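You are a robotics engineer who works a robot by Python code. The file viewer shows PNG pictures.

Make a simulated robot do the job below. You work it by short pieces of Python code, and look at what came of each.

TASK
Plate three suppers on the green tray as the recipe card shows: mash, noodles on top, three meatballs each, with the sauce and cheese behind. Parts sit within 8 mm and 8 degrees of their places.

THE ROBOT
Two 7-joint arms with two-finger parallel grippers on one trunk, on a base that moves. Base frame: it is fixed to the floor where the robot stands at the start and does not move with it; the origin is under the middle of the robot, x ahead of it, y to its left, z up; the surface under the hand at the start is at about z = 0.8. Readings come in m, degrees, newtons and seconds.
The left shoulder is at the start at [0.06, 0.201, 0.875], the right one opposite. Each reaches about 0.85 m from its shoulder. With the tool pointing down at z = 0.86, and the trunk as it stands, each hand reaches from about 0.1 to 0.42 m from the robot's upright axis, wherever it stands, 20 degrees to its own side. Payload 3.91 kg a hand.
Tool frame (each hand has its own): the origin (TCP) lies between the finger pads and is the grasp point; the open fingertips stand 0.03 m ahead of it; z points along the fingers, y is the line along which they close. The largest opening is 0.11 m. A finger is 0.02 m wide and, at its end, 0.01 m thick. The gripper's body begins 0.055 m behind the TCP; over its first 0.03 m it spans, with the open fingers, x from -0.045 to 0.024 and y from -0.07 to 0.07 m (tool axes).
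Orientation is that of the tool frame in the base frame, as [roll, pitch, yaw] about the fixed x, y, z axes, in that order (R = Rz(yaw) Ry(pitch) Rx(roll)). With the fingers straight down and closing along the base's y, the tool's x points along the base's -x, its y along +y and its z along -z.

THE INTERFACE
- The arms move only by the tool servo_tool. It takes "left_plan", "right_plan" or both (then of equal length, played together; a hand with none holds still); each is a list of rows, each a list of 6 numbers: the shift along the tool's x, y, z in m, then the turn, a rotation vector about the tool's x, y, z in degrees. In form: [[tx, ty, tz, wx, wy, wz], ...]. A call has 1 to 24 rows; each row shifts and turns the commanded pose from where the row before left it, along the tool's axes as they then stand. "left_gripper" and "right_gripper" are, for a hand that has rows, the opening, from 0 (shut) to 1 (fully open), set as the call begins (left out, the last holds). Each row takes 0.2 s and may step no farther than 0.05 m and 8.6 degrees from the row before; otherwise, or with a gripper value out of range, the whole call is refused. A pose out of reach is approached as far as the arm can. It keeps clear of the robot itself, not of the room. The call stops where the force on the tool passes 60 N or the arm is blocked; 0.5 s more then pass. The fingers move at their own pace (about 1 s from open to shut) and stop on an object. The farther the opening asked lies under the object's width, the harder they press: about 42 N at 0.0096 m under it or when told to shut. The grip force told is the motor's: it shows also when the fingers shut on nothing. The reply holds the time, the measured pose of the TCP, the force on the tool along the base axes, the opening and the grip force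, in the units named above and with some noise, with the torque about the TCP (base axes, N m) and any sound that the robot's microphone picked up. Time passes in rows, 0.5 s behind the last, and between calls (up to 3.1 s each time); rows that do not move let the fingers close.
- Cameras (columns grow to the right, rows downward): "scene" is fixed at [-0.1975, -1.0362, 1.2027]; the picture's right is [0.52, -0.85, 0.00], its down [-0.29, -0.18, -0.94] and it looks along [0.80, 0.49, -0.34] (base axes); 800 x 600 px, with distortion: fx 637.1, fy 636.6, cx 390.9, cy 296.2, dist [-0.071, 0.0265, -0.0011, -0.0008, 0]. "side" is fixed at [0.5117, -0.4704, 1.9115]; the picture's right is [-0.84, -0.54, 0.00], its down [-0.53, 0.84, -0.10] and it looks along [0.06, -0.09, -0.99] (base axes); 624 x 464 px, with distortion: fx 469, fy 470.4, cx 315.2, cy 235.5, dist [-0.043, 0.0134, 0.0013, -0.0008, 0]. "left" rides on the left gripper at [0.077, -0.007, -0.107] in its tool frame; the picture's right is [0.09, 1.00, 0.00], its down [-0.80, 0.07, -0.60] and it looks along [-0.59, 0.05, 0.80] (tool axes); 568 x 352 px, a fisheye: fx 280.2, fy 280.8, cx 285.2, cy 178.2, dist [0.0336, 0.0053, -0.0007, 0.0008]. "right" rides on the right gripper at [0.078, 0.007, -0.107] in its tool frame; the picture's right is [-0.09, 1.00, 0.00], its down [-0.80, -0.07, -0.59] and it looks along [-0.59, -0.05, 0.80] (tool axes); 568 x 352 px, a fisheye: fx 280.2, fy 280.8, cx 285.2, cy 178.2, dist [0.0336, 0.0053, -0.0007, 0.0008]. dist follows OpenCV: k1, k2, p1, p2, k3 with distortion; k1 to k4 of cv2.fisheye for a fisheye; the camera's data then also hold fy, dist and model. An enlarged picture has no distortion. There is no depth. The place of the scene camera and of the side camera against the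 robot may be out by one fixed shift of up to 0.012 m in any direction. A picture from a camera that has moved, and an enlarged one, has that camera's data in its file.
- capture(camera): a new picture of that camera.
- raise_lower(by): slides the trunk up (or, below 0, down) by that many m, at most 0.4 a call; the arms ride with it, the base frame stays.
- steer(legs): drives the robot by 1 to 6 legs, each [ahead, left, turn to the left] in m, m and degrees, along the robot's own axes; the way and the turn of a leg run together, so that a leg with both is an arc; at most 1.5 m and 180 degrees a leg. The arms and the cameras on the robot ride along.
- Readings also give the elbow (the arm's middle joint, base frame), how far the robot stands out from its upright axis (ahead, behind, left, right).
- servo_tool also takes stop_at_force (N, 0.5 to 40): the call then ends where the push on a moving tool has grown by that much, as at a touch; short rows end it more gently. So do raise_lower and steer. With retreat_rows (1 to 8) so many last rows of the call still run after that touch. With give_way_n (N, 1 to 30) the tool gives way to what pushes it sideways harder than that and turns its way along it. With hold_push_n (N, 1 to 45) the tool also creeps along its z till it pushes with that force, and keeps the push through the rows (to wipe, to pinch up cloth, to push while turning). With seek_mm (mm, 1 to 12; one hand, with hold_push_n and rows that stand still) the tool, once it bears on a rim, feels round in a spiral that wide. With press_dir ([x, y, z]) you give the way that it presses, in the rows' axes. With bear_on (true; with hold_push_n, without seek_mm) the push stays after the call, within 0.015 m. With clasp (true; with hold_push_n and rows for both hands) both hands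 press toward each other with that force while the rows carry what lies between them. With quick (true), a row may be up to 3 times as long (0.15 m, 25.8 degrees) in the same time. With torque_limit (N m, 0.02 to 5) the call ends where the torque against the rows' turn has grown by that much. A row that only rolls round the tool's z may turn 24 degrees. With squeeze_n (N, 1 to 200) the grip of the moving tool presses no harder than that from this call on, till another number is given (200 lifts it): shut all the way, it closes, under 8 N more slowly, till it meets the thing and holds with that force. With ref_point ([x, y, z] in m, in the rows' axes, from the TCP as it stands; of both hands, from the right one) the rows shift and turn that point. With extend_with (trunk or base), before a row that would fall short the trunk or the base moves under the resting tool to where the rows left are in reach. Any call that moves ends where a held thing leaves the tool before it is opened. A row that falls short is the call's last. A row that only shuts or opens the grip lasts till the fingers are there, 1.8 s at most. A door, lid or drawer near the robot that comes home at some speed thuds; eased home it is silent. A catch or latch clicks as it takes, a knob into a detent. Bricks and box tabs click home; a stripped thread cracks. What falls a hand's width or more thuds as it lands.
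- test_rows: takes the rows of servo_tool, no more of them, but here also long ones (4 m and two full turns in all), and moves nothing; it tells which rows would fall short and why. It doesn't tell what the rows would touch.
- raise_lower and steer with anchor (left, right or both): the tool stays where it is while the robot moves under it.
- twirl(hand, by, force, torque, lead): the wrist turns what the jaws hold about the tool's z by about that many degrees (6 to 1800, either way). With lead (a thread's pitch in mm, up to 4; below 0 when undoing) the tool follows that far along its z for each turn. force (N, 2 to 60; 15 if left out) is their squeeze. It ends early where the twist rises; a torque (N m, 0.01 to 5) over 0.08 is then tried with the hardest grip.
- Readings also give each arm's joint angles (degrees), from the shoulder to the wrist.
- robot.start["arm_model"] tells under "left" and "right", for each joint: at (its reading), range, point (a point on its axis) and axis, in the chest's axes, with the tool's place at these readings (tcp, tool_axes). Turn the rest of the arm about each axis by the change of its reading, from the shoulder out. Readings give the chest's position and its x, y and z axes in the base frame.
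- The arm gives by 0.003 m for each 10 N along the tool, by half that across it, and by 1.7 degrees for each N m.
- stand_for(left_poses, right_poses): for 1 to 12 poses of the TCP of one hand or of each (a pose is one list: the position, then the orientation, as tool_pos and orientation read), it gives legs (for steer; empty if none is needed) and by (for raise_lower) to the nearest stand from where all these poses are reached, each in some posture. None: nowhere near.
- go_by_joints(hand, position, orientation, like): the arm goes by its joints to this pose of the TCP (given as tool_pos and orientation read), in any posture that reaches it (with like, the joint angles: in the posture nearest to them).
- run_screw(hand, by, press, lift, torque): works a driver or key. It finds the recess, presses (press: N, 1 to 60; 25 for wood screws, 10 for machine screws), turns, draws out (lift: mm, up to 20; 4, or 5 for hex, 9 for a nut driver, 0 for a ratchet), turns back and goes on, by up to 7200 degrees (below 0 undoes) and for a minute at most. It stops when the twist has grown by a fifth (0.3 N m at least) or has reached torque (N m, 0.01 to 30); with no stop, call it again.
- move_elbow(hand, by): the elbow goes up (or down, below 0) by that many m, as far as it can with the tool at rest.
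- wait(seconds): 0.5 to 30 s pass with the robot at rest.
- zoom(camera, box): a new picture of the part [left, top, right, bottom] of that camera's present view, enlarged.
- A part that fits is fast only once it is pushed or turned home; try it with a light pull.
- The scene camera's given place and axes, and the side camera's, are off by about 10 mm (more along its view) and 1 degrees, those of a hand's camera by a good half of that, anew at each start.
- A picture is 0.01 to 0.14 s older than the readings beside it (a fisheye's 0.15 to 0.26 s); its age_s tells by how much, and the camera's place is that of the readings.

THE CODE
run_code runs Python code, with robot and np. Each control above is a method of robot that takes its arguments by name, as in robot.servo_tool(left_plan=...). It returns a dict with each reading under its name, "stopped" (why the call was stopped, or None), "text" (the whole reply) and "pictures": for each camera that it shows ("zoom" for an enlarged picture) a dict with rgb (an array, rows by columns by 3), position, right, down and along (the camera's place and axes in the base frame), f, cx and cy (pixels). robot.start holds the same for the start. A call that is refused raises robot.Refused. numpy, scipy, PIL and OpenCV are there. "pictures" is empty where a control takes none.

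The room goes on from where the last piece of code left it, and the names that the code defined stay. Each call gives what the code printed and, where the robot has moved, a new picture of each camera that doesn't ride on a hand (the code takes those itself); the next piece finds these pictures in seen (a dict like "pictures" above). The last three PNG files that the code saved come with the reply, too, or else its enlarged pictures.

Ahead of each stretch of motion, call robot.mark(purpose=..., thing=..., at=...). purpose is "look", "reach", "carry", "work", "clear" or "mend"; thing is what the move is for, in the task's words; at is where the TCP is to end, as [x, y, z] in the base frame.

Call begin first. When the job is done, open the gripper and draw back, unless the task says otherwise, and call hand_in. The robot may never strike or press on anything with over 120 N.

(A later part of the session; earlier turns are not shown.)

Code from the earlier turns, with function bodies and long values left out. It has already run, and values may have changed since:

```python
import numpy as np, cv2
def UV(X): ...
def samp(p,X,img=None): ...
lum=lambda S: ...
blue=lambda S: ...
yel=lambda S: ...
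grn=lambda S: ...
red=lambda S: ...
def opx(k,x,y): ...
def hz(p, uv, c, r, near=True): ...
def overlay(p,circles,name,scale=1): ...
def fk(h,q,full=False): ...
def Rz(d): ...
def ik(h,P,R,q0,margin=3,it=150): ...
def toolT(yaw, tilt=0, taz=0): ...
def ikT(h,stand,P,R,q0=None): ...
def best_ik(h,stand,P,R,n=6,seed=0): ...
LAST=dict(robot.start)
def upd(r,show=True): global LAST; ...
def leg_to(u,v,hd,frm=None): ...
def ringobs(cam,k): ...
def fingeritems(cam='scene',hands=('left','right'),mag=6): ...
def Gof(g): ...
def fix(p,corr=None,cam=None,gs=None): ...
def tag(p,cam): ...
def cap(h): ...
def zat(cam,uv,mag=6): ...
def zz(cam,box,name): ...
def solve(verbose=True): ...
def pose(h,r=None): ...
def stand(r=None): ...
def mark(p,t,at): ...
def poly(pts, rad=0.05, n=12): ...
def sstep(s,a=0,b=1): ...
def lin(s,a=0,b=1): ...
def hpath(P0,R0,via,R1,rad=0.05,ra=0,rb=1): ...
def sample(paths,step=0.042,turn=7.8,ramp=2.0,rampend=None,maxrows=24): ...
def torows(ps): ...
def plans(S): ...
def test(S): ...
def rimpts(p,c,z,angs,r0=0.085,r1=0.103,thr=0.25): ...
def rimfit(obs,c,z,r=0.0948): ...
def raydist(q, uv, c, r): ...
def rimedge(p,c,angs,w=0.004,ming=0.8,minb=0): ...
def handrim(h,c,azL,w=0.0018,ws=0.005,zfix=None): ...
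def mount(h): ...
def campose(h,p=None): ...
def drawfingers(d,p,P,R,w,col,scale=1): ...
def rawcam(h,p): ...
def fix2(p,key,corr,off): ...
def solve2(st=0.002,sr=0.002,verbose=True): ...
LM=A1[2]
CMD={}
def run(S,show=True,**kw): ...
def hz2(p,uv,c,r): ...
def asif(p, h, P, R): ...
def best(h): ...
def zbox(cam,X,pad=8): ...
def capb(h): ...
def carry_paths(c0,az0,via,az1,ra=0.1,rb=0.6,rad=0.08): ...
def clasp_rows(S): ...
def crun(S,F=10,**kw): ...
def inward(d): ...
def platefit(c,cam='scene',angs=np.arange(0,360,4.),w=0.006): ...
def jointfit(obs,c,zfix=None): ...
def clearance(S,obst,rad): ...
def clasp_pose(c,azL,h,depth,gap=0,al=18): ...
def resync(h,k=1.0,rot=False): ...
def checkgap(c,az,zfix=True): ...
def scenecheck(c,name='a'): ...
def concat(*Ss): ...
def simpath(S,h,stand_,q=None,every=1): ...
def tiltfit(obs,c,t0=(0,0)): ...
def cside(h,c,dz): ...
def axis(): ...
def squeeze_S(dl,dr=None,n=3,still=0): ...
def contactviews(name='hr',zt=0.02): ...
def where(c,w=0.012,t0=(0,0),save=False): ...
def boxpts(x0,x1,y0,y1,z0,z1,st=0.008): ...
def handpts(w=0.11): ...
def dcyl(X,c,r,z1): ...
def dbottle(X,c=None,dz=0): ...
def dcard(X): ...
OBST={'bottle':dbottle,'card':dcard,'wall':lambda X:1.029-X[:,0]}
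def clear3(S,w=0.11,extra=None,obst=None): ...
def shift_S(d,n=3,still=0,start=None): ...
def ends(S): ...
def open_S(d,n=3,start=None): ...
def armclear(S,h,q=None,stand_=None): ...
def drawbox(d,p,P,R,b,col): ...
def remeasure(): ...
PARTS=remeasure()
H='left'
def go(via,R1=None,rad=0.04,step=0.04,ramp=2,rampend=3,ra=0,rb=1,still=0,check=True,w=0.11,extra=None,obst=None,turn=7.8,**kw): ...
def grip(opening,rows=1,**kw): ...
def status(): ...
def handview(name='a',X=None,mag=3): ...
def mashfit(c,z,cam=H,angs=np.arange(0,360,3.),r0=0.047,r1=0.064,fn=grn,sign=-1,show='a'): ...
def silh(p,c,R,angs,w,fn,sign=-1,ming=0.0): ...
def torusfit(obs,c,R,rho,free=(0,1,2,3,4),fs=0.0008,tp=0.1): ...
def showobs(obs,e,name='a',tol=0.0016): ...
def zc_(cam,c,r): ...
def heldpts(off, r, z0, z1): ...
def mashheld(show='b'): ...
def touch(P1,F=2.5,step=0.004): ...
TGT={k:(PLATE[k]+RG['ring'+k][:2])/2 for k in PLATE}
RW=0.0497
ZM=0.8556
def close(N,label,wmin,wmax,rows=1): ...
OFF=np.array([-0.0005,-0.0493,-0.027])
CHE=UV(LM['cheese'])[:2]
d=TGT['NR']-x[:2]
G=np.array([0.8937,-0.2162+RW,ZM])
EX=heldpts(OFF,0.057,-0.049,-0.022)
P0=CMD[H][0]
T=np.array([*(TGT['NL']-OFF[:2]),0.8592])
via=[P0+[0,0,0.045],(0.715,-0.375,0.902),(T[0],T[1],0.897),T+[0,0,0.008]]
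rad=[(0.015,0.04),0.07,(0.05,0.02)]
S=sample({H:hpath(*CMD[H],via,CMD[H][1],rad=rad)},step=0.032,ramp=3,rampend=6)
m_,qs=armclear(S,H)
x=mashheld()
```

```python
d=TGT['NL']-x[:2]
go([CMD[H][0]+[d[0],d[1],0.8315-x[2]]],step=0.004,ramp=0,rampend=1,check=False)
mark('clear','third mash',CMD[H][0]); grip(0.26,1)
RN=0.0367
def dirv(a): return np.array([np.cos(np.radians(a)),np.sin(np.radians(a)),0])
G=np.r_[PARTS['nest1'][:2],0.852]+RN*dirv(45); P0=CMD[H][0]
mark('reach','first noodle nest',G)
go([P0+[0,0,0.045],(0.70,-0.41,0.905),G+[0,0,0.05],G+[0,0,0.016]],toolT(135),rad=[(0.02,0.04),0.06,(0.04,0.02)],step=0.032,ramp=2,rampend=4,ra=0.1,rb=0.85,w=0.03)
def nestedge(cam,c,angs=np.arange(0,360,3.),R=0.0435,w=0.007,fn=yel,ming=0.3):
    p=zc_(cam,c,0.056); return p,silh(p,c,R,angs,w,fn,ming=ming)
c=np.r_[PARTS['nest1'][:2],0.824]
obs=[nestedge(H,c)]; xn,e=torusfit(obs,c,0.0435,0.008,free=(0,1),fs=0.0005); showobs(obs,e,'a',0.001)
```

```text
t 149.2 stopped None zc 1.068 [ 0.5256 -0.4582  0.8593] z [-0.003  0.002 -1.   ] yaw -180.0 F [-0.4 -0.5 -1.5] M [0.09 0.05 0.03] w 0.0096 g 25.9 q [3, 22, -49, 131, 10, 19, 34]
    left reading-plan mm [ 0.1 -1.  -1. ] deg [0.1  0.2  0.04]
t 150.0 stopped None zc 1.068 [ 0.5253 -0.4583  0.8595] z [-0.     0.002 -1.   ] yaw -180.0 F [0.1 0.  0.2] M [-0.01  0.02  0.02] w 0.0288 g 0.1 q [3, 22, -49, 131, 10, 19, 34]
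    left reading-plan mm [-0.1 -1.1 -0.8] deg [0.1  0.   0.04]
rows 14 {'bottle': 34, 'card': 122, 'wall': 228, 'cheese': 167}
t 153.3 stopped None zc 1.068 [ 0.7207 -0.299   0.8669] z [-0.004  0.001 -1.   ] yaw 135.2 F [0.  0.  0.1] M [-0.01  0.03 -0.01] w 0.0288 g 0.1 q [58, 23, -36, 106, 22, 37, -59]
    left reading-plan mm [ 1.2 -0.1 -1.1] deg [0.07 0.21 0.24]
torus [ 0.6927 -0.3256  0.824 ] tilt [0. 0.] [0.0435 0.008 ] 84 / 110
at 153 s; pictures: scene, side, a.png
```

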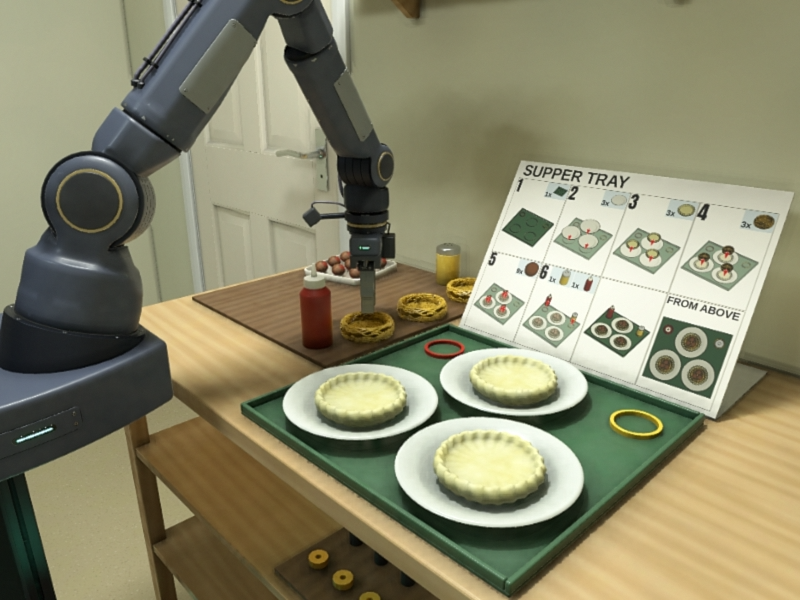

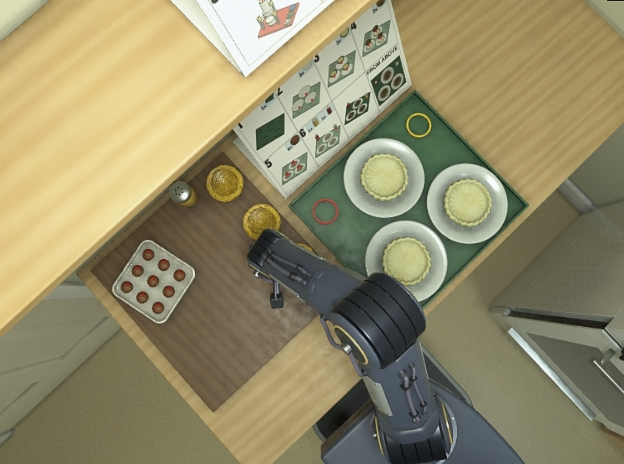

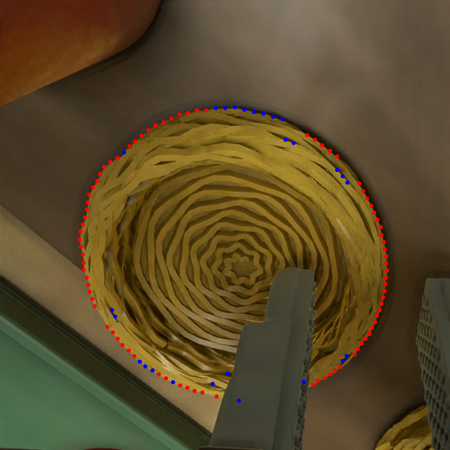

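```python
MASH={}
for k in('F','NR','NL'):
    c=np.r_[TGT[k],0.8318]; pd=zc_('side',c,0.07); ps=zc_('scene',c,0.075)
    obs=[(pd,silh(pd,c,0.0556,np.arange(0,360,3.),0.007,yel,ming=0.3)),(ps,silh(ps,c,0.060,np.arange(-50,130,3.),0.014,yel))]
    x,e=torusfit(obs,c,0.0557,0.005,free=(0,1,2)); MASH[k]=x[:2]; print(k,(x[:2]-TGT[k])*1000)
r=touch(CMD[H][0]+[-0.0008,-0.0008,-0.026],F=2.5,step=0.005)
p=handview()
```

```text
torus [ 0.701  -0.6063  0.8314] tilt [0. 0.] [0.0557 0.005 ] 170 / 180
F [ 0.3643 -0.0607]
torus [ 0.5257 -0.7066  0.831 ] tilt [0. 0.] [0.0557 0.005 ] 168 / 180
NR [1.0496 0.0679]
torus [ 0.5252 -0.5073  0.8313] tilt [0. 0.] [0.0557 0.005 ] 155 / 180
NL [ 0.5105 -0.2942]
t 155.0 stopped stopped in row 6 (left hand): the force on the tool changed by as much as was asked; the commanded pose now lies on the row's line, as far along as the tool got zc 1.068 [ 0.7194 -0.2992  0.8487] z [-0.004  0.001 -1.   ] yaw 135.2 F [ 0.2 -0.   0.6] M [-0.04  0.02 -0.03] w 0.0288 g 0.1 q [60, 25, -34, 106, 24, 34, -61]
   ["stopped in row 6 (left hand): the force on the tool changed by as much as was asked; the commanded pose now lies on the row's line, as far along as the tool got"]
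    left reading-plan mm [0.7 0.4 6.7] deg [0.07 0.21 0.24]
touched at [ 0.7189 -0.2995  0.8493]
at 155 s; pictures: scene, side, a.png
```

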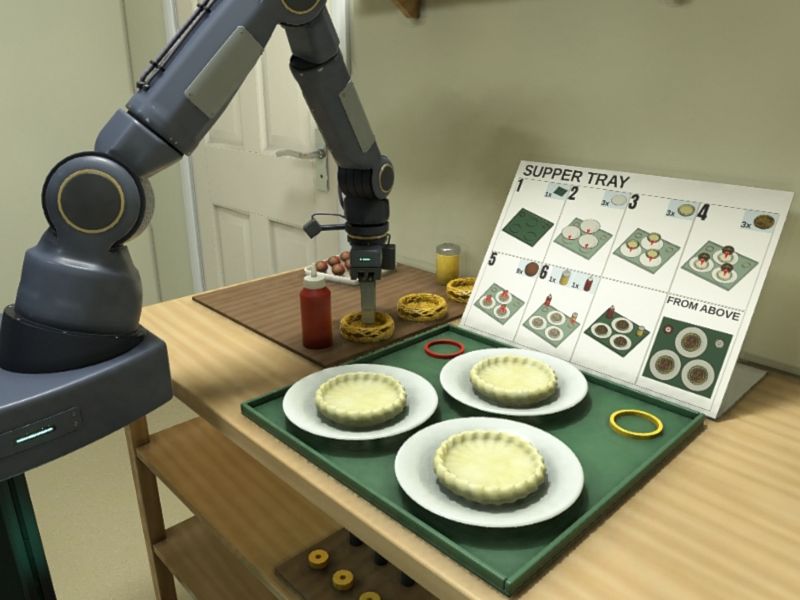

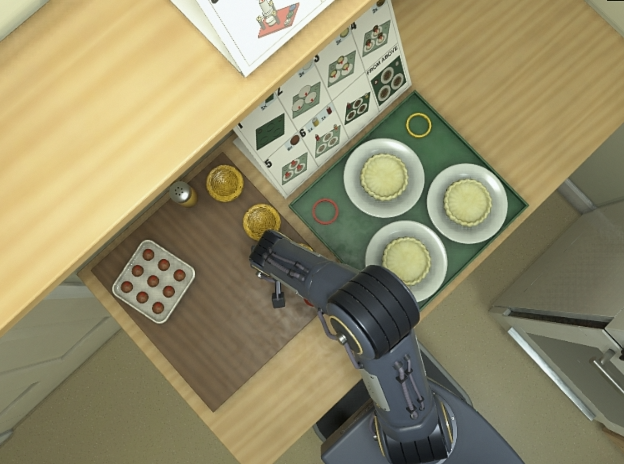

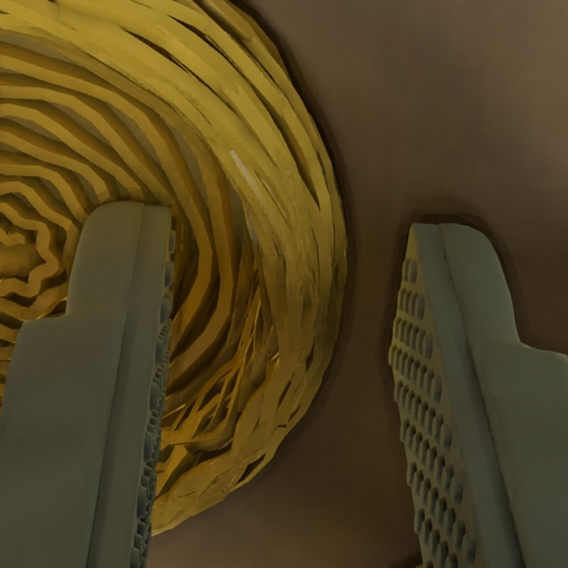

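```python
P1=CMD[H][0]+[0,0,0.002]; mark('work','first noodle nest',P1)
run({H:[CMD[H]]+[(P1,CMD[H][1])]*7},left_gripper=0.0,squeeze_n=20)
assert 0.008<LAST['left_width']<0.018
def nestheld(show='b',az=45):
    c=CMD[H][0]+OFF
    obs=[nestedge(H,c,np.arange(az+20,az+260,3.)),nestedge('scene',c,np.arange(-50,150,3.),R=0.05,w=0.018,fn=lambda S:S[...,0]-S[...,2]),nestedge('side',c,fn=lambda S:S[...,0]-S[...,2],ming=0.6)]
    x,e=torusfit(obs,c,0.0435,0.008,free=(0,1,2),fs=0.0006); showobs(obs,e,show,0.0012); print('offset',x[:3]-CMD[H][0]); return x
OFF=np.r_[-RN*dirv(45)[:2],0.824-CMD[H][0][2]]; x=nestheld('a'); OFF=x[:3]-CMD[H][0]; ZN=x[2]
EX=heldpts(OFF,0.045,-0.0445,-0.018); P0=CMD[H][0]; DZ=0.8275-0.807
T=np.array([*(MASH['NL']-OFF[:2]),P0[2]+DZ])
mark('carry','first noodle nest',T)
go([P0+[0,0,0.05],(0.69,-0.40,0.905),(T[0],T[1],0.905),T+[0,0,0.014]],rad=[(0.02,0.03),0.06,(0.04,0.015)],step=0.028,ramp=3,rampend=4,w=0.014,extra=EX)
x=nestheld(); print('error mm',(x[:2]-MASH['NL'])*1000,'height over seat',x[2]-ZN-DZ)
```

```text
t 156.8 stopped None zc 1.067 [ 0.7197 -0.2996  0.8528] z [-0.005 -0.    -1.   ] yaw 135.3 F [-0.2 -0.3 -0.2] M [-0.01 -0.01 -0.01] w 0.0083 g 17.0 q [60, 25, -34, 106, 24, 35, -60]
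    left reading-plan mm [ 0.8 -0.1  1.5] deg [-0.    0.28  0.34]
torus [ 0.6939 -0.3246  0.8254] tilt [0. 0.] [0.0435 0.008 ] 128 / 189
offset [-0.025  -0.0252 -0.0259]
rows 16 {'bottle': 17, 'card': 106, 'wall': 229, 'cheese': 165}
t 160.2 stopped None zc 1.069 [ 0.55   -0.4827  0.8861] z [-0.005 -0.    -1.   ] yaw 135.2 F [ 0.1  0.5 -0.9] M [ 0.03 -0.01 -0.01] w 0.0082 g 17.3 q [8, 17, -41, 124, -6, 28, 4]
    left reading-plan mm [-0.1 -0.6  0.3] deg [-0.    0.28  0.24]
torus [ 0.5252 -0.5074  0.8599] tilt [0. 0.] [0.0435 0.008 ] 130 / 200
offset [-0.025  -0.0253 -0.0259]
error mm [ 0.011  -0.1399] height over seat 0.013989171852204163
at 160 s; pictures: scene, side, a.png, b.png
```

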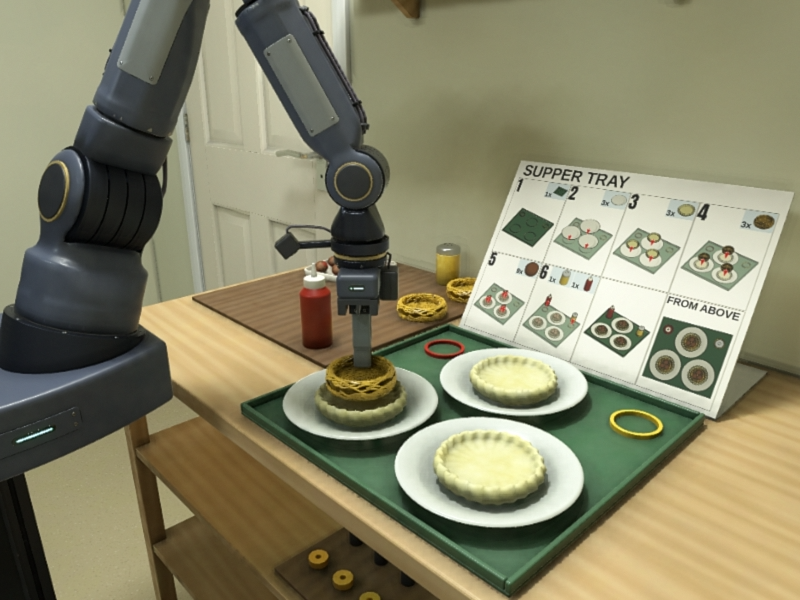

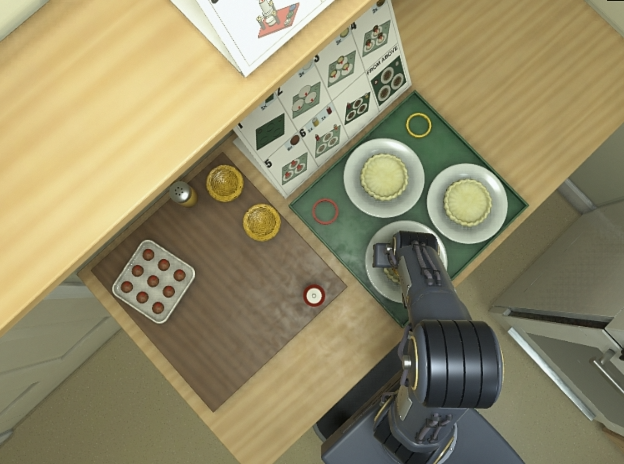

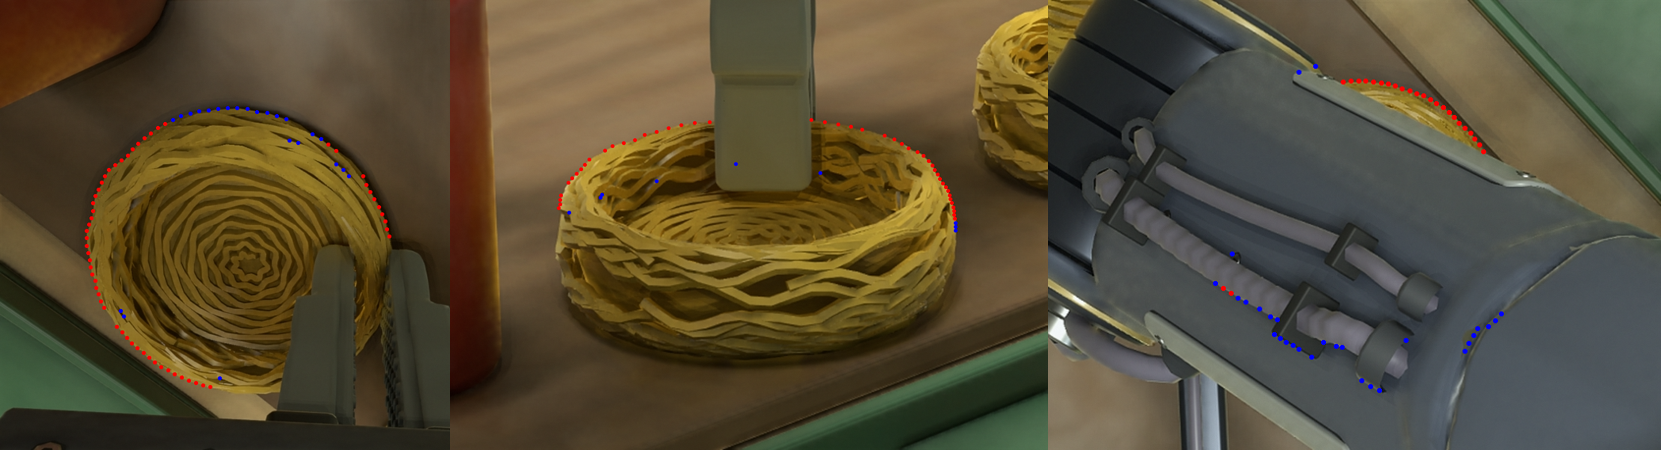

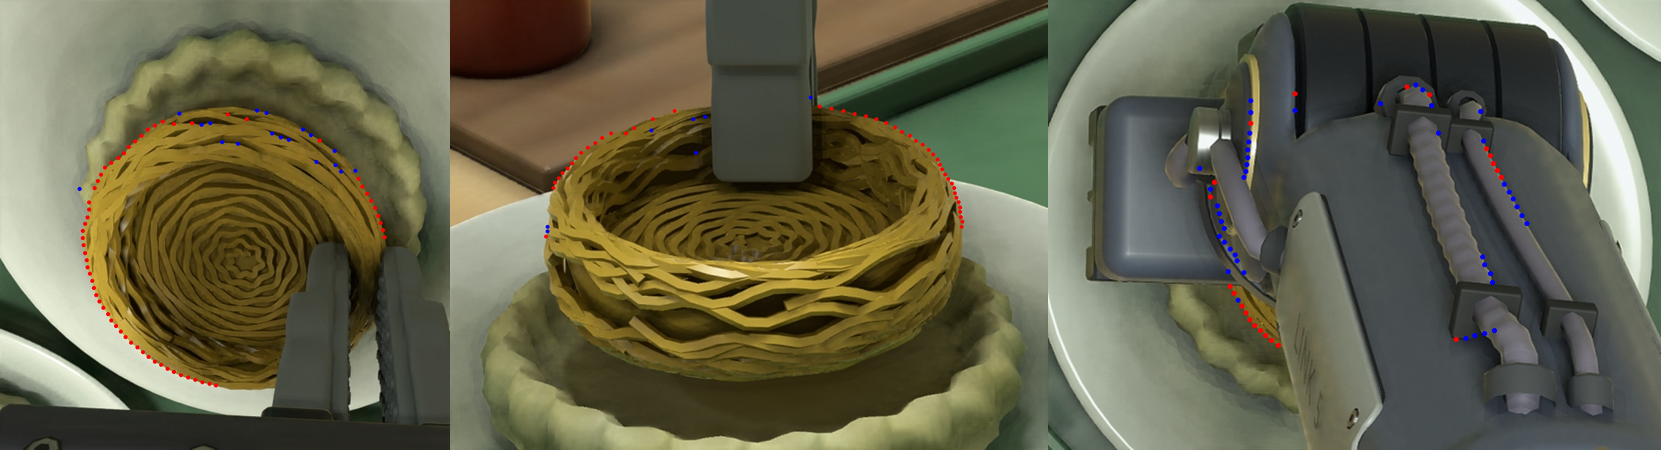

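```python
r=touch(CMD[H][0]+[0,0,-0.018],F=2.5,step=0.005)
x=nestheld(); ZNS=x[2]; ZNT=CMD[H][0][2]; print('seat',ZNS-ZN)
if abs(ZNS-ZN-DZ)<0.002:
    mark('clear','first noodle nest',CMD[H][0]); grip(0.24,1)
    RN=0.0355
    G=np.r_[PARTS['nest2'][:2],0.8513]+RN*dirv(45); P0=CMD[H][0]
    mark('reach','second noodle nest',G)
    go([P0+[0,0,0.04],(0.70,-0.41,0.908),G+[0,0,0.045],G],rad=[(0.02,0.04),0.06,(0.04,0.02)],step=0.036,ramp=2,rampend=6,w=0.027,still=1)
    p=handview()
```

```text
t 161.8 stopped stopped in row 4 (left hand): the force on the tool changed by as much as was asked; the commanded pose now lies on the row's line, as far along as the tool got zc 1.069 [ 0.5507 -0.482   0.871 ] z [-0.004 -0.001 -1.   ] yaw 135.2 F [-0.8 -0.1 -0.4] M [ 0.02  0.01 -0.04] w 0.0082 g 16.6 q [12, 20, -38, 124, -3, 25, 1]
   ["stopped in row 4 (left hand): the force on the tool changed by as much as was asked; the commanded pose now lies on the row's line, as far along as the tool got"]
    left reading-plan mm [0.5 0.1 3.2] deg [-0.07  0.21  0.24]
touched at [ 0.5502 -0.4821  0.8718]
torus [ 0.5249 -0.5078  0.8449] tilt [0. 0.] [0.0435 0.008 ] 133 / 223
offset [-0.0253 -0.0257 -0.0269]
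seat 0.01949402411488199
t 162.3 stopped None zc 1.069 [ 0.5505 -0.4821  0.8713] z [-0.004  0.001 -1.   ] yaw 135.2 F [-0.6 -0.6  0.4] M [ 0.01 -0.03  0.  ] w 0.0262 g 0.1 q [12, 20, -38, 124, -3, 25, 1]
    left reading-plan mm [ 0.3  0.  -0.5] deg [0.07 0.21 0.24]
rows 17 {'bottle': 69, 'card': 49, 'wall': 104, 'cheese': 53}
t 165.8 stopped None zc 1.068 [ 0.8447 -0.3005  0.8491] z [-0.005 -0.    -1.   ] yaw 135.3 F [-0.   0.5  0.3] M [-0.01 -0.07 -0.02] w 0.0262 g 0.0 q [69, 38, -30, 75, 24, 52, -57]
    left reading-plan mm [ 1.3 -0.6 -2.2] deg [-0.    0.28  0.34]
at 166 s; pictures: scene, side, b.png, a.png
```

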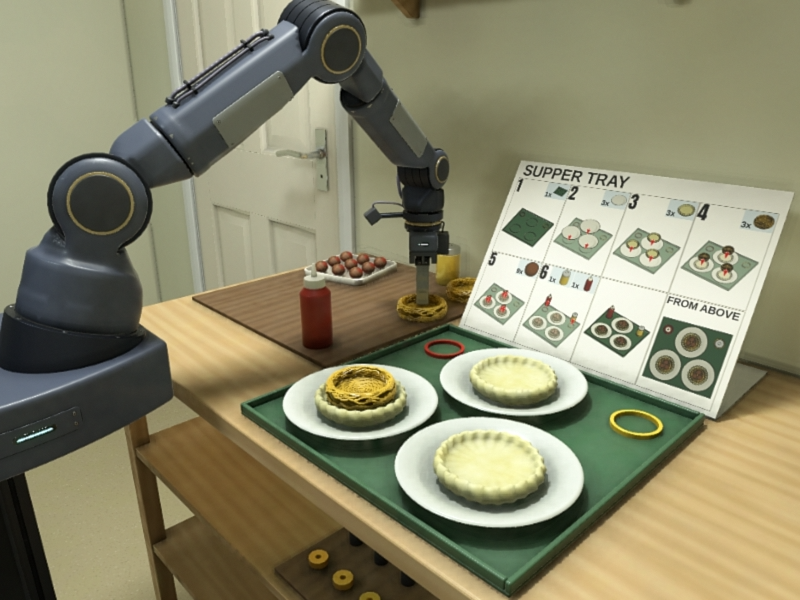

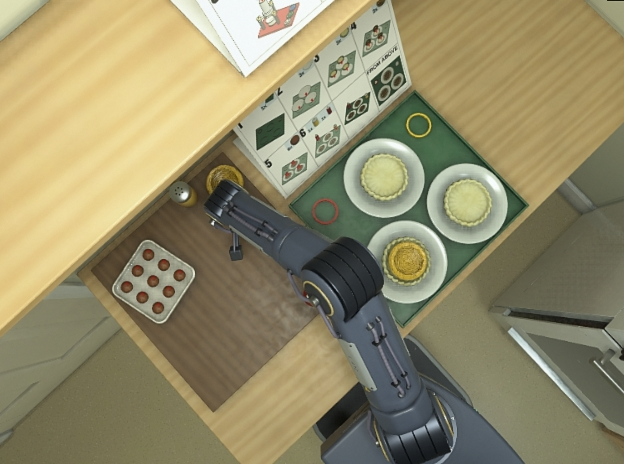

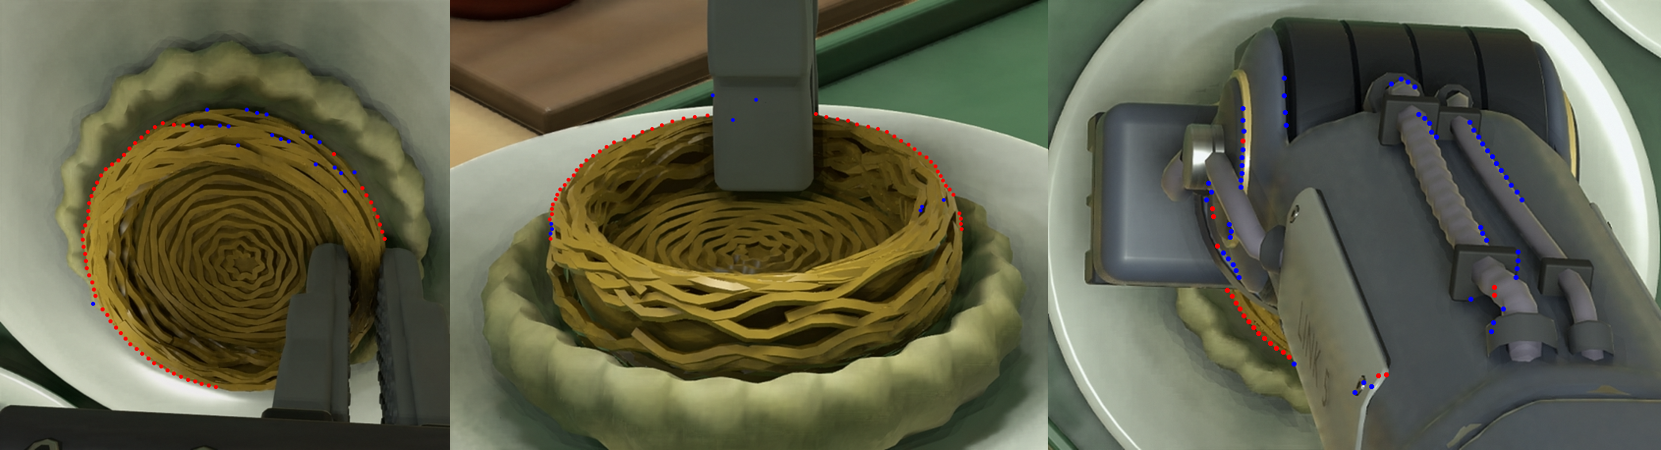

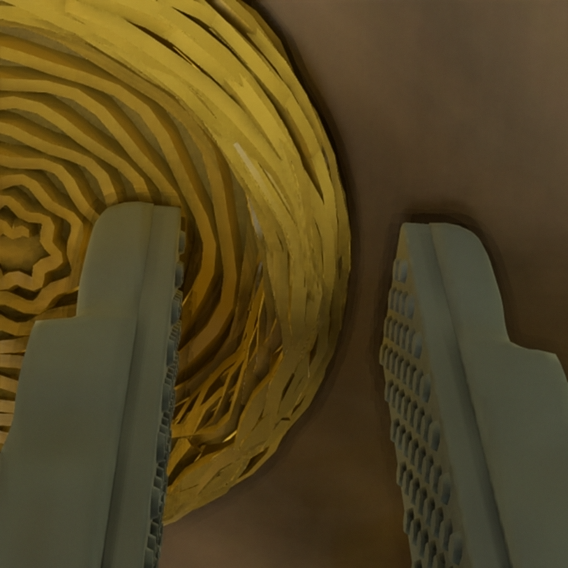

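```python
CMD[H]=(CMD[H][0]-[0,0,0.0007],CMD[H][1]); DZ=0.0195
close(20,'second noodle nest',0.006,0.014)
OFF=np.r_[-RN*dirv(45)[:2],0.8254-CMD[H][0][2]]; x=nestheld('a'); OFF=x[:3]-CMD[H][0]; ZN=x[2]
EX=heldpts(OFF,0.045,-0.0445,-0.018); P0=CMD[H][0]
T=np.array([*(MASH['NR']-OFF[:2]),P0[2]+DZ])
mark('carry','second noodle nest',T)
go([P0+[-0.004,0.002,0.045],(0.73,-0.37,0.912),(T[0],T[1],0.908),T+[0,0,0.013]],rad=[(0.02,0.03),0.08,(0.05,0.018)],step=0.036,ramp=3,rampend=4,w=0.01,extra=EX)
x=nestheld(); print('error mm',(x[:2]-MASH['NR'])*1000,'height over seat',x[2]-0.8449)
```

```text
t 167.9 stopped None zc 1.068 [ 0.8447 -0.3008  0.8494] z [-0.002  0.002 -1.   ] yaw 135.3 F [0.2 0.4 0.2] M [ 0.03  0.02 -0.03] w 0.0076 g 31.6 q [69, 38, -30, 75, 24, 52, -57]
    left reading-plan mm [ 1.2 -0.9 -1.2] deg [0.14 0.14 0.34]
torus [ 0.8184 -0.3256  0.8257] tilt [0. 0.] [0.0435 0.008 ] 120 / 163
offset [-0.025  -0.0258 -0.0249]
rows 19 {'bottle': 73, 'card': 33, 'wall': 105, 'cheese': 54}
t 172.2 stopped None zc 1.068 [ 0.551  -0.683   0.8826] z [-0.001  0.004 -1.   ] yaw 135.2 F [ 0.6  0.1 -0.5] M [-0.01 -0.03  0.  ] w 0.0075 g 31.0 q [4, 40, -34, 89, 5, 46, 13]
    left reading-plan mm [ 0.3 -2.2 -0.5] deg [0.21 0.07 0.24]
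torus [ 0.5262 -0.7061  0.8589] tilt [0. 0.] [0.0435 0.008 ] 136 / 216
offset [-0.0246 -0.0253 -0.0242]
error mm [0.448  0.5182] height over seat 0.01396502200479699
at 172 s; pictures: scene, side, a.png, b.png
```

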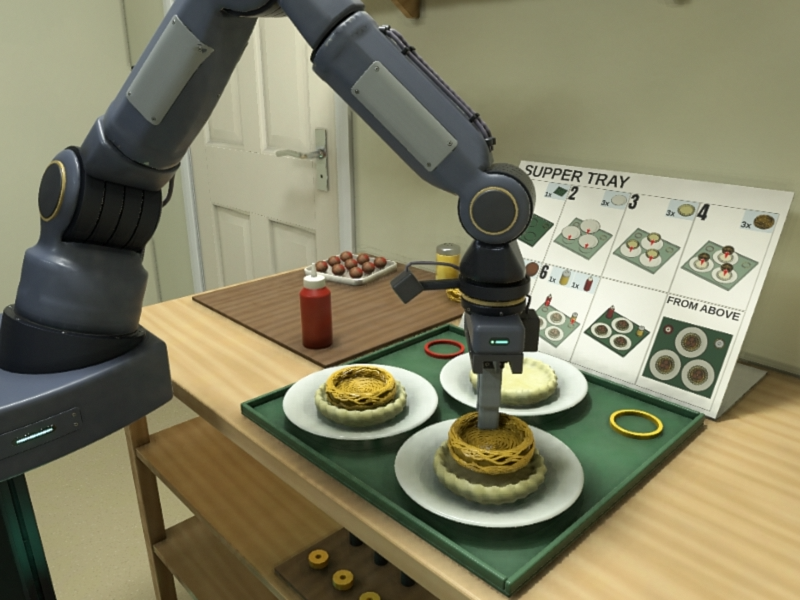

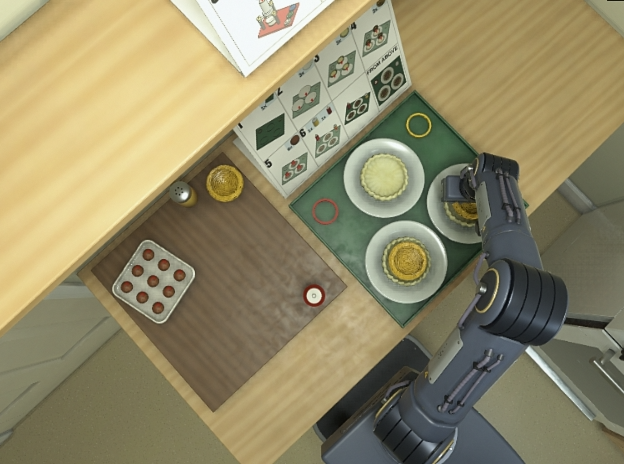

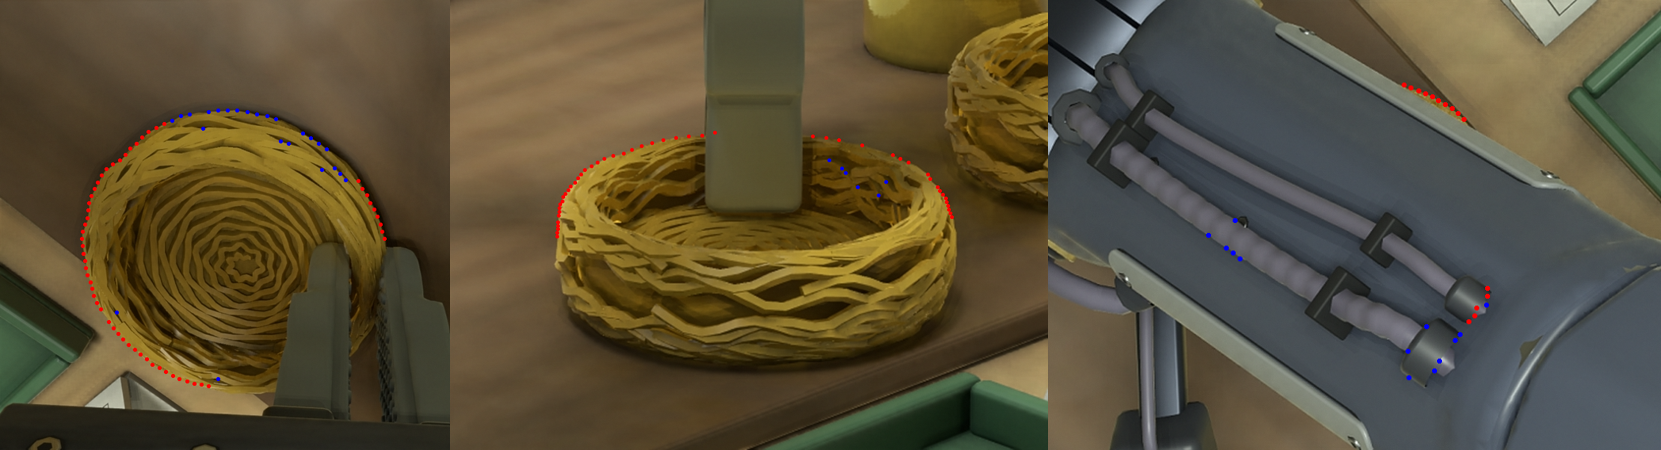

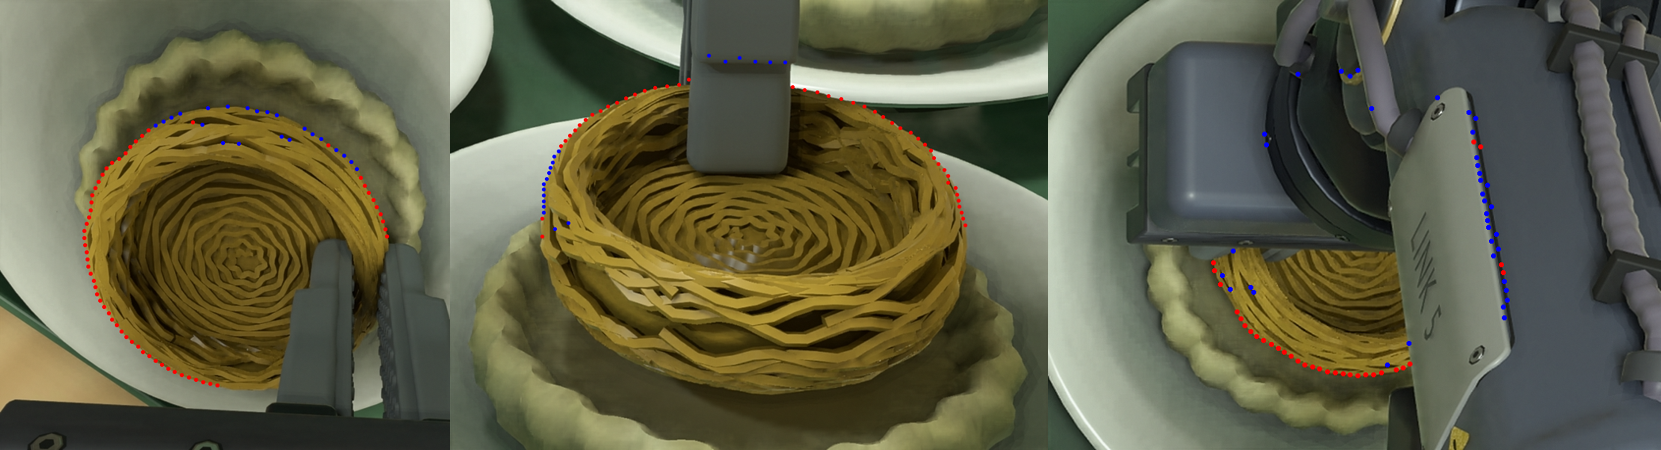

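```python
d=MASH['NR']-x[:2]
r=touch(CMD[H][0]+[d[0],d[1],-0.0175],F=2.5,step=0.005)
x=nestheld(); print('seat',x[2])
if abs(x[2]-0.8449)<0.002:
    mark('clear','second noodle nest',CMD[H][0]); grip(0.24,1)
Hp=handpts(0.027)
for az in(200,180,165,150,135,120):
  for yaw in(az-90,az+90):
    G=np.r_[PARTS['nest3'][:2],0.8508]+RN*dirv(az); R=toolT(yaw)
    cl={k:round(min(f(Hp@R.T+G+[0,0,dz]).min() for dz in(0,0.03,0.06))*1000) for k,f in OBST.items()}
    q,e,pts=ikT(H,stand(),G,R,[70,45,-30,60,25,60,-30+(yaw-180)]); print(az,yaw,cl,q.round(),round(e*1000))
```

```text
t 173.7 stopped stopped in row 4 (left hand): the force on the tool changed by as much as was asked; the commanded pose now lies on the row's line, as far along as the tool got zc 1.068 [ 0.5516 -0.6811  0.869 ] z [-0.002  0.002 -1.   ] yaw 135.1 F [-1.1  0.4  0.6] M [-0.03 -0.01 -0.05] w 0.0075 g 31.4 q [5, 42, -33, 89, 6, 44, 12]
   ["stopped in row 4 (left hand): the force on the tool changed by as much as was asked; the commanded pose now lies on the row's line, as far along as the tool got"]
    left reading-plan mm [1.3 0.2 3.4] deg [0.14 0.14 0.14]
touched at [ 0.5504 -0.6813  0.8691]
torus [ 0.5251 -0.7061  0.8448] tilt [0. 0.] [0.0435 0.008 ] 138 / 217
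offset [-0.0253 -0.0248 -0.0243]
seat 0.8448415123970986
t 174.2 stopped None zc 1.068 [ 0.551  -0.6828  0.8684] z [-0.002  0.002 -1.   ] yaw 135.1 F [-0.1 -0.3 -0.1] M [0.   0.   0.01] w 0.027 g 0.1 q [5, 42, -33, 89, 6, 44, 12]
    left reading-plan mm [ 0.6 -1.6 -0.7] deg [0.14 0.14 0.14]
200 110 {'bottle': 206, 'card': 7, 'wall': 35, 'cheese': 34} [ 69.  50. -35.  52.  28.  65. -76.] 0
200 290 {'bottle': 197, 'card': 0, 'wall': 42, 'cheese': 22} [ 70.  50. -35.  52.  28.  65. 104.] 0
180 90 {'bottle': 205, 'card': 28, 'wall': 48, 'cheese': 42} [ 70.  49. -35.  53.  29.  64. -98.] 0
180 270 {'bottle': 205, 'card': 0, 'wall': 48, 'cheese': 25} [ 70.  49. -35.  53.  29.  64.  82.] 0
165 75 {'bottle': 201, 'card': 34, 'wall': 43, 'cheese': 48} [  71.   49.  -35.   53.   29.   64. -114.] 0
165 255 {'bottle': 203, 'card': 0, 'wall': 38, 'cheese': 30} [ 72.  49. -35.  53.  29.  64.  66.] 0
150 60 {'bottle': 197, 'card': 29, 'wall': 40, 'cheese': 48} [  73.   50.  -34.   52.   29.   65. -130.] 0
150 240 {'bottle': 208, 'card': 11, 'wall': 30, 'cheese': 30} [ 73.  50. -34.  51.  29.  65.  51.] 0
135 45 {'bottle': 205, 'card': 27, 'wall': 16, 'cheese': 43} [  74.   51.  -34.   49.   29.   66. -145.] 0
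135 225 {'bottle': 206, 'card': 34, 'wall': 26, 'cheese': 25} [ 74.  51. -34.  49.  29.  66.  35.] 0
120 30 {'bottle': 224, 'card': 27, 'wall': -4, 'cheese': 32} [  76.   52.  -32.   46.   28.   67. -159.] 0
120 210 {'bottle': 195, 'card': 42, 'wall': 26, 'cheese': 19} [ 76.  52. -34.  46.  30.  68.  20.] 0
at 174 s; pictures: scene, side, b.png
```

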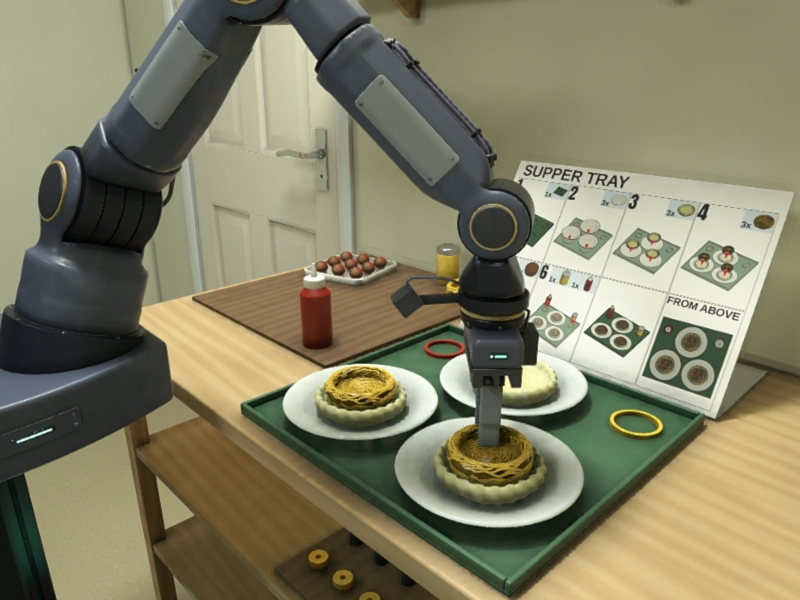

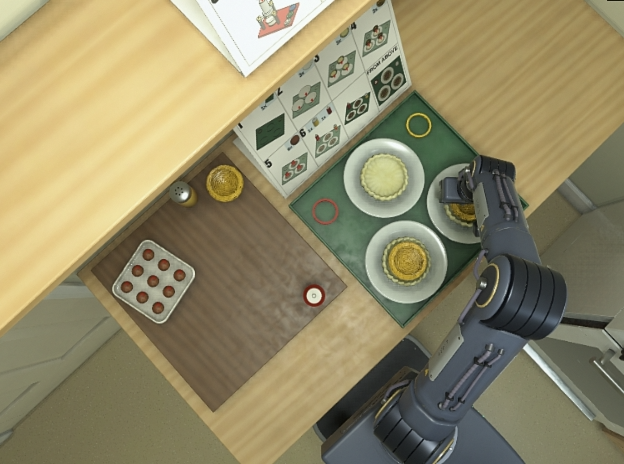

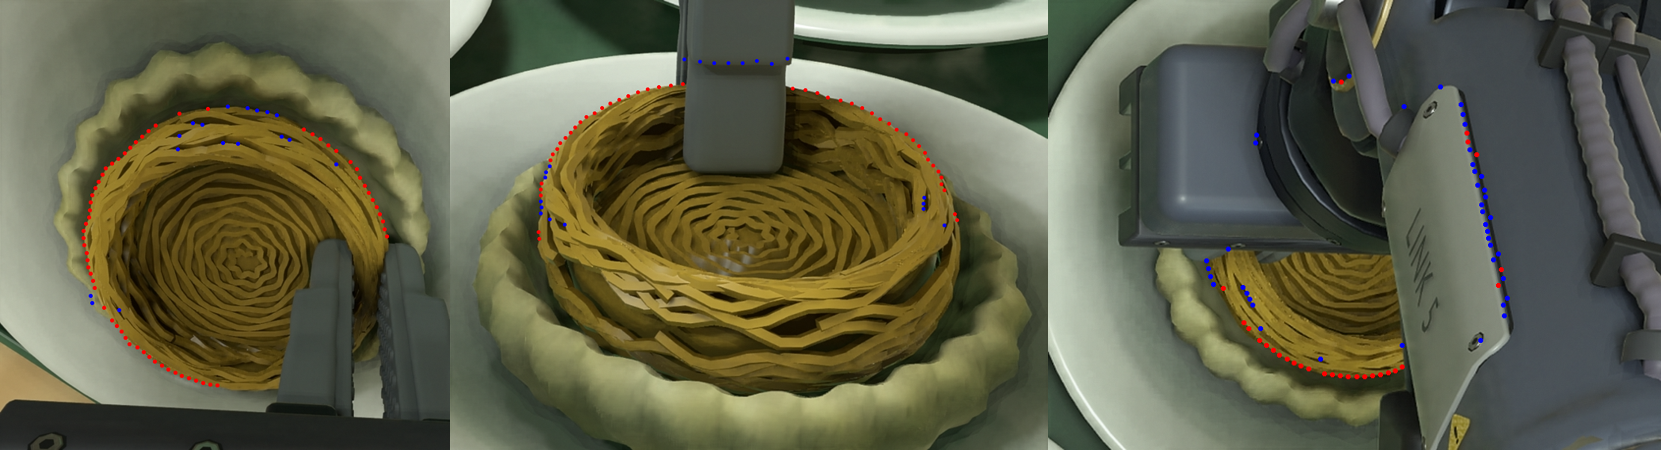

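```python
AZN=170; G=np.r_[PARTS['nest3'][:2],0.851]+RN*dirv(AZN); P0=CMD[H][0]
mark('reach','third noodle nest',G)
go([P0+[0,0,0.04],(0.74,-0.33,0.908),G+[0,0.003,0.045],G],toolT(AZN-90),rad=[(0.02,0.04),0.08,(0.04,0.02)],step=0.038,ramp=2,rampend=6,ra=0.08,rb=0.75,w=0.027,still=1)
p=handview()
```

```text
rows 22 {'bottle': 61, 'card': 26, 'wall': 44, 'cheese': 47}
t 178.7 stopped None zc 1.069 [ 0.9123 -0.3155  0.8511] z [-0.002  0.    -1.   ] yaw 80.4 F [ 0.1  0.7 -0.4] M [-0.05 -0.    0.02] w 0.027 g 0.2 q [77, 47, -20, 52, 16, 63, -103]
    left reading-plan mm [0.7 1.6 0.1] deg [0.02 0.1  0.44]
at 179 s; pictures: scene, side, a.png
```

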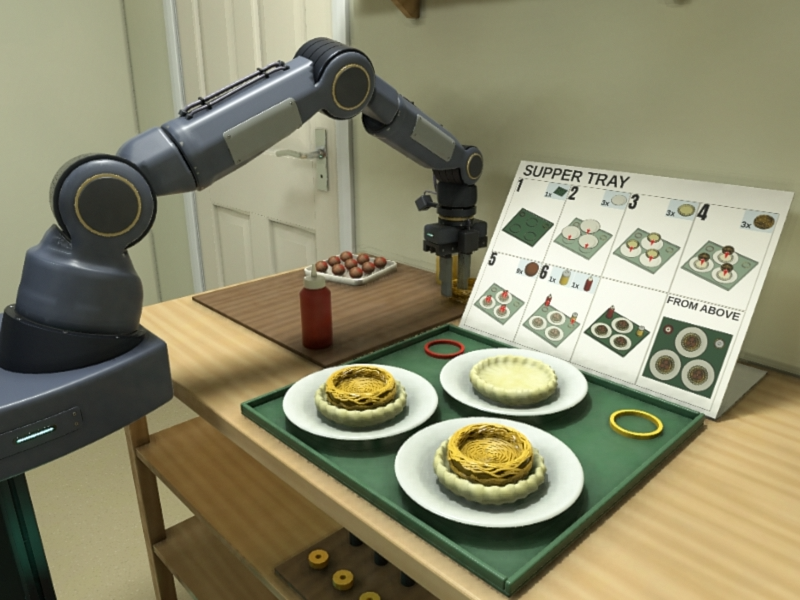

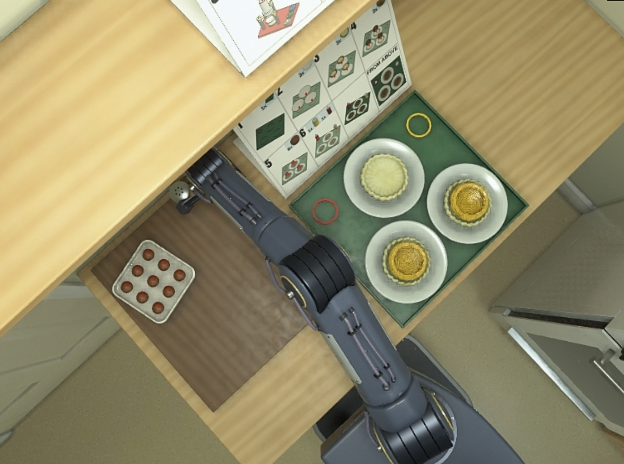

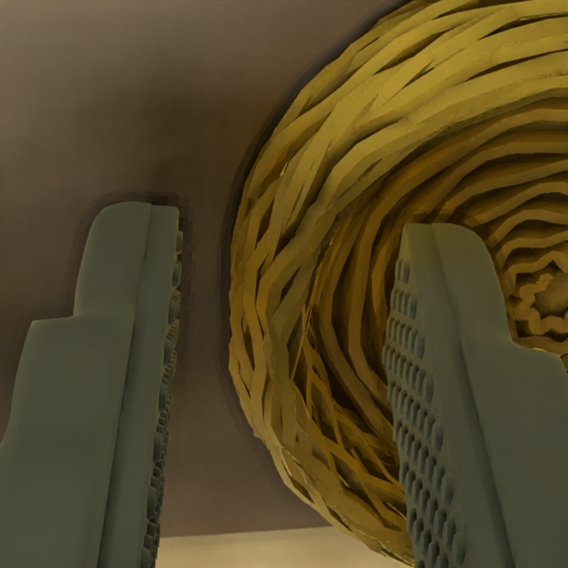

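```python
close(20,'third noodle nest',0.006,0.014)
def nestheld(show='b',az=AZN):
    c=CMD[H][0]+OFF
    obs=[nestedge(H,c,np.arange(az+100,az+340,3.)),nestedge('scene',c,np.arange(-50,150,3.),R=0.05,w=0.018,fn=lambda S:S[...,0]-S[...,2]),nestedge('side',c,fn=lambda S:S[...,0]-S[...,2],ming=0.6)]
    x,e=torusfit(obs,c,0.0435,0.008,free=(0,1,2),fs=0.0006); showobs(obs,e,show,0.0012); print('offset',x[:3]-CMD[H][0]); return x
OFF=np.r_[-RN*dirv(AZN)[:2],0.8254-CMD[H][0][2]]
EX=heldpts(OFF,0.045,-0.0445,-0.018); P0=CMD[H][0]
T=np.array([*(MASH['F']-OFF[:2]),P0[2]+DZ])
mark('carry','third noodle nest',T)
go([P0+[-0.002,0.004,0.04],(0.705,-0.30,0.90),(T[0],T[1],0.90),T+[0,0,0.013]],rad=[(0.02,0.03),0.13,(0.05,0.015)],step=0.034,ramp=3,rampend=4,w=0.01,extra=EX)
x=nestheld(); print('error mm',(x[:2]-MASH['F'])*1000,'height over seat',x[2]-0.8449)
```

```text
t 180.8 stopped None zc 1.069 [ 0.9123 -0.3166  0.8515] z [-0.006 -0.003 -1.   ] yaw 79.8 F [0.3 0.2 0.8] M [ 0.   -0.04  0.  ] w 0.0088 g 27.6 q [77, 47, -20, 52, 16, 63, -103]
    left reading-plan mm [0.7 0.5 0.5] deg [-0.14  0.33 -0.16]
rows 19 {'bottle': 37, 'card': 35, 'wall': 38, 'cheese': 23}
t 185.0 stopped None zc 1.068 [ 0.6674 -0.6003  0.8827] z [-0.002 -0.001 -1.   ] yaw 79.7 F [ 0.9  0.  -0.7] M [-0.    0.04 -0.02] w 0.0088 g 27.3 q [29, 33, -22, 88, -3, 46, -54]
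    left reading-plan mm [ 1.4 -0.2 -0.8] deg [-0.08  0.12 -0.26]
torus [ 0.7009 -0.6058  0.8583] tilt [0. 0.] [0.0435 0.008 ] 154 / 228
offset [ 0.0349 -0.0057 -0.0252]
error mm [-0.1101  0.5029] height over seat 0.013429034277048446
at 185 s; pictures: scene, side, b.png
```

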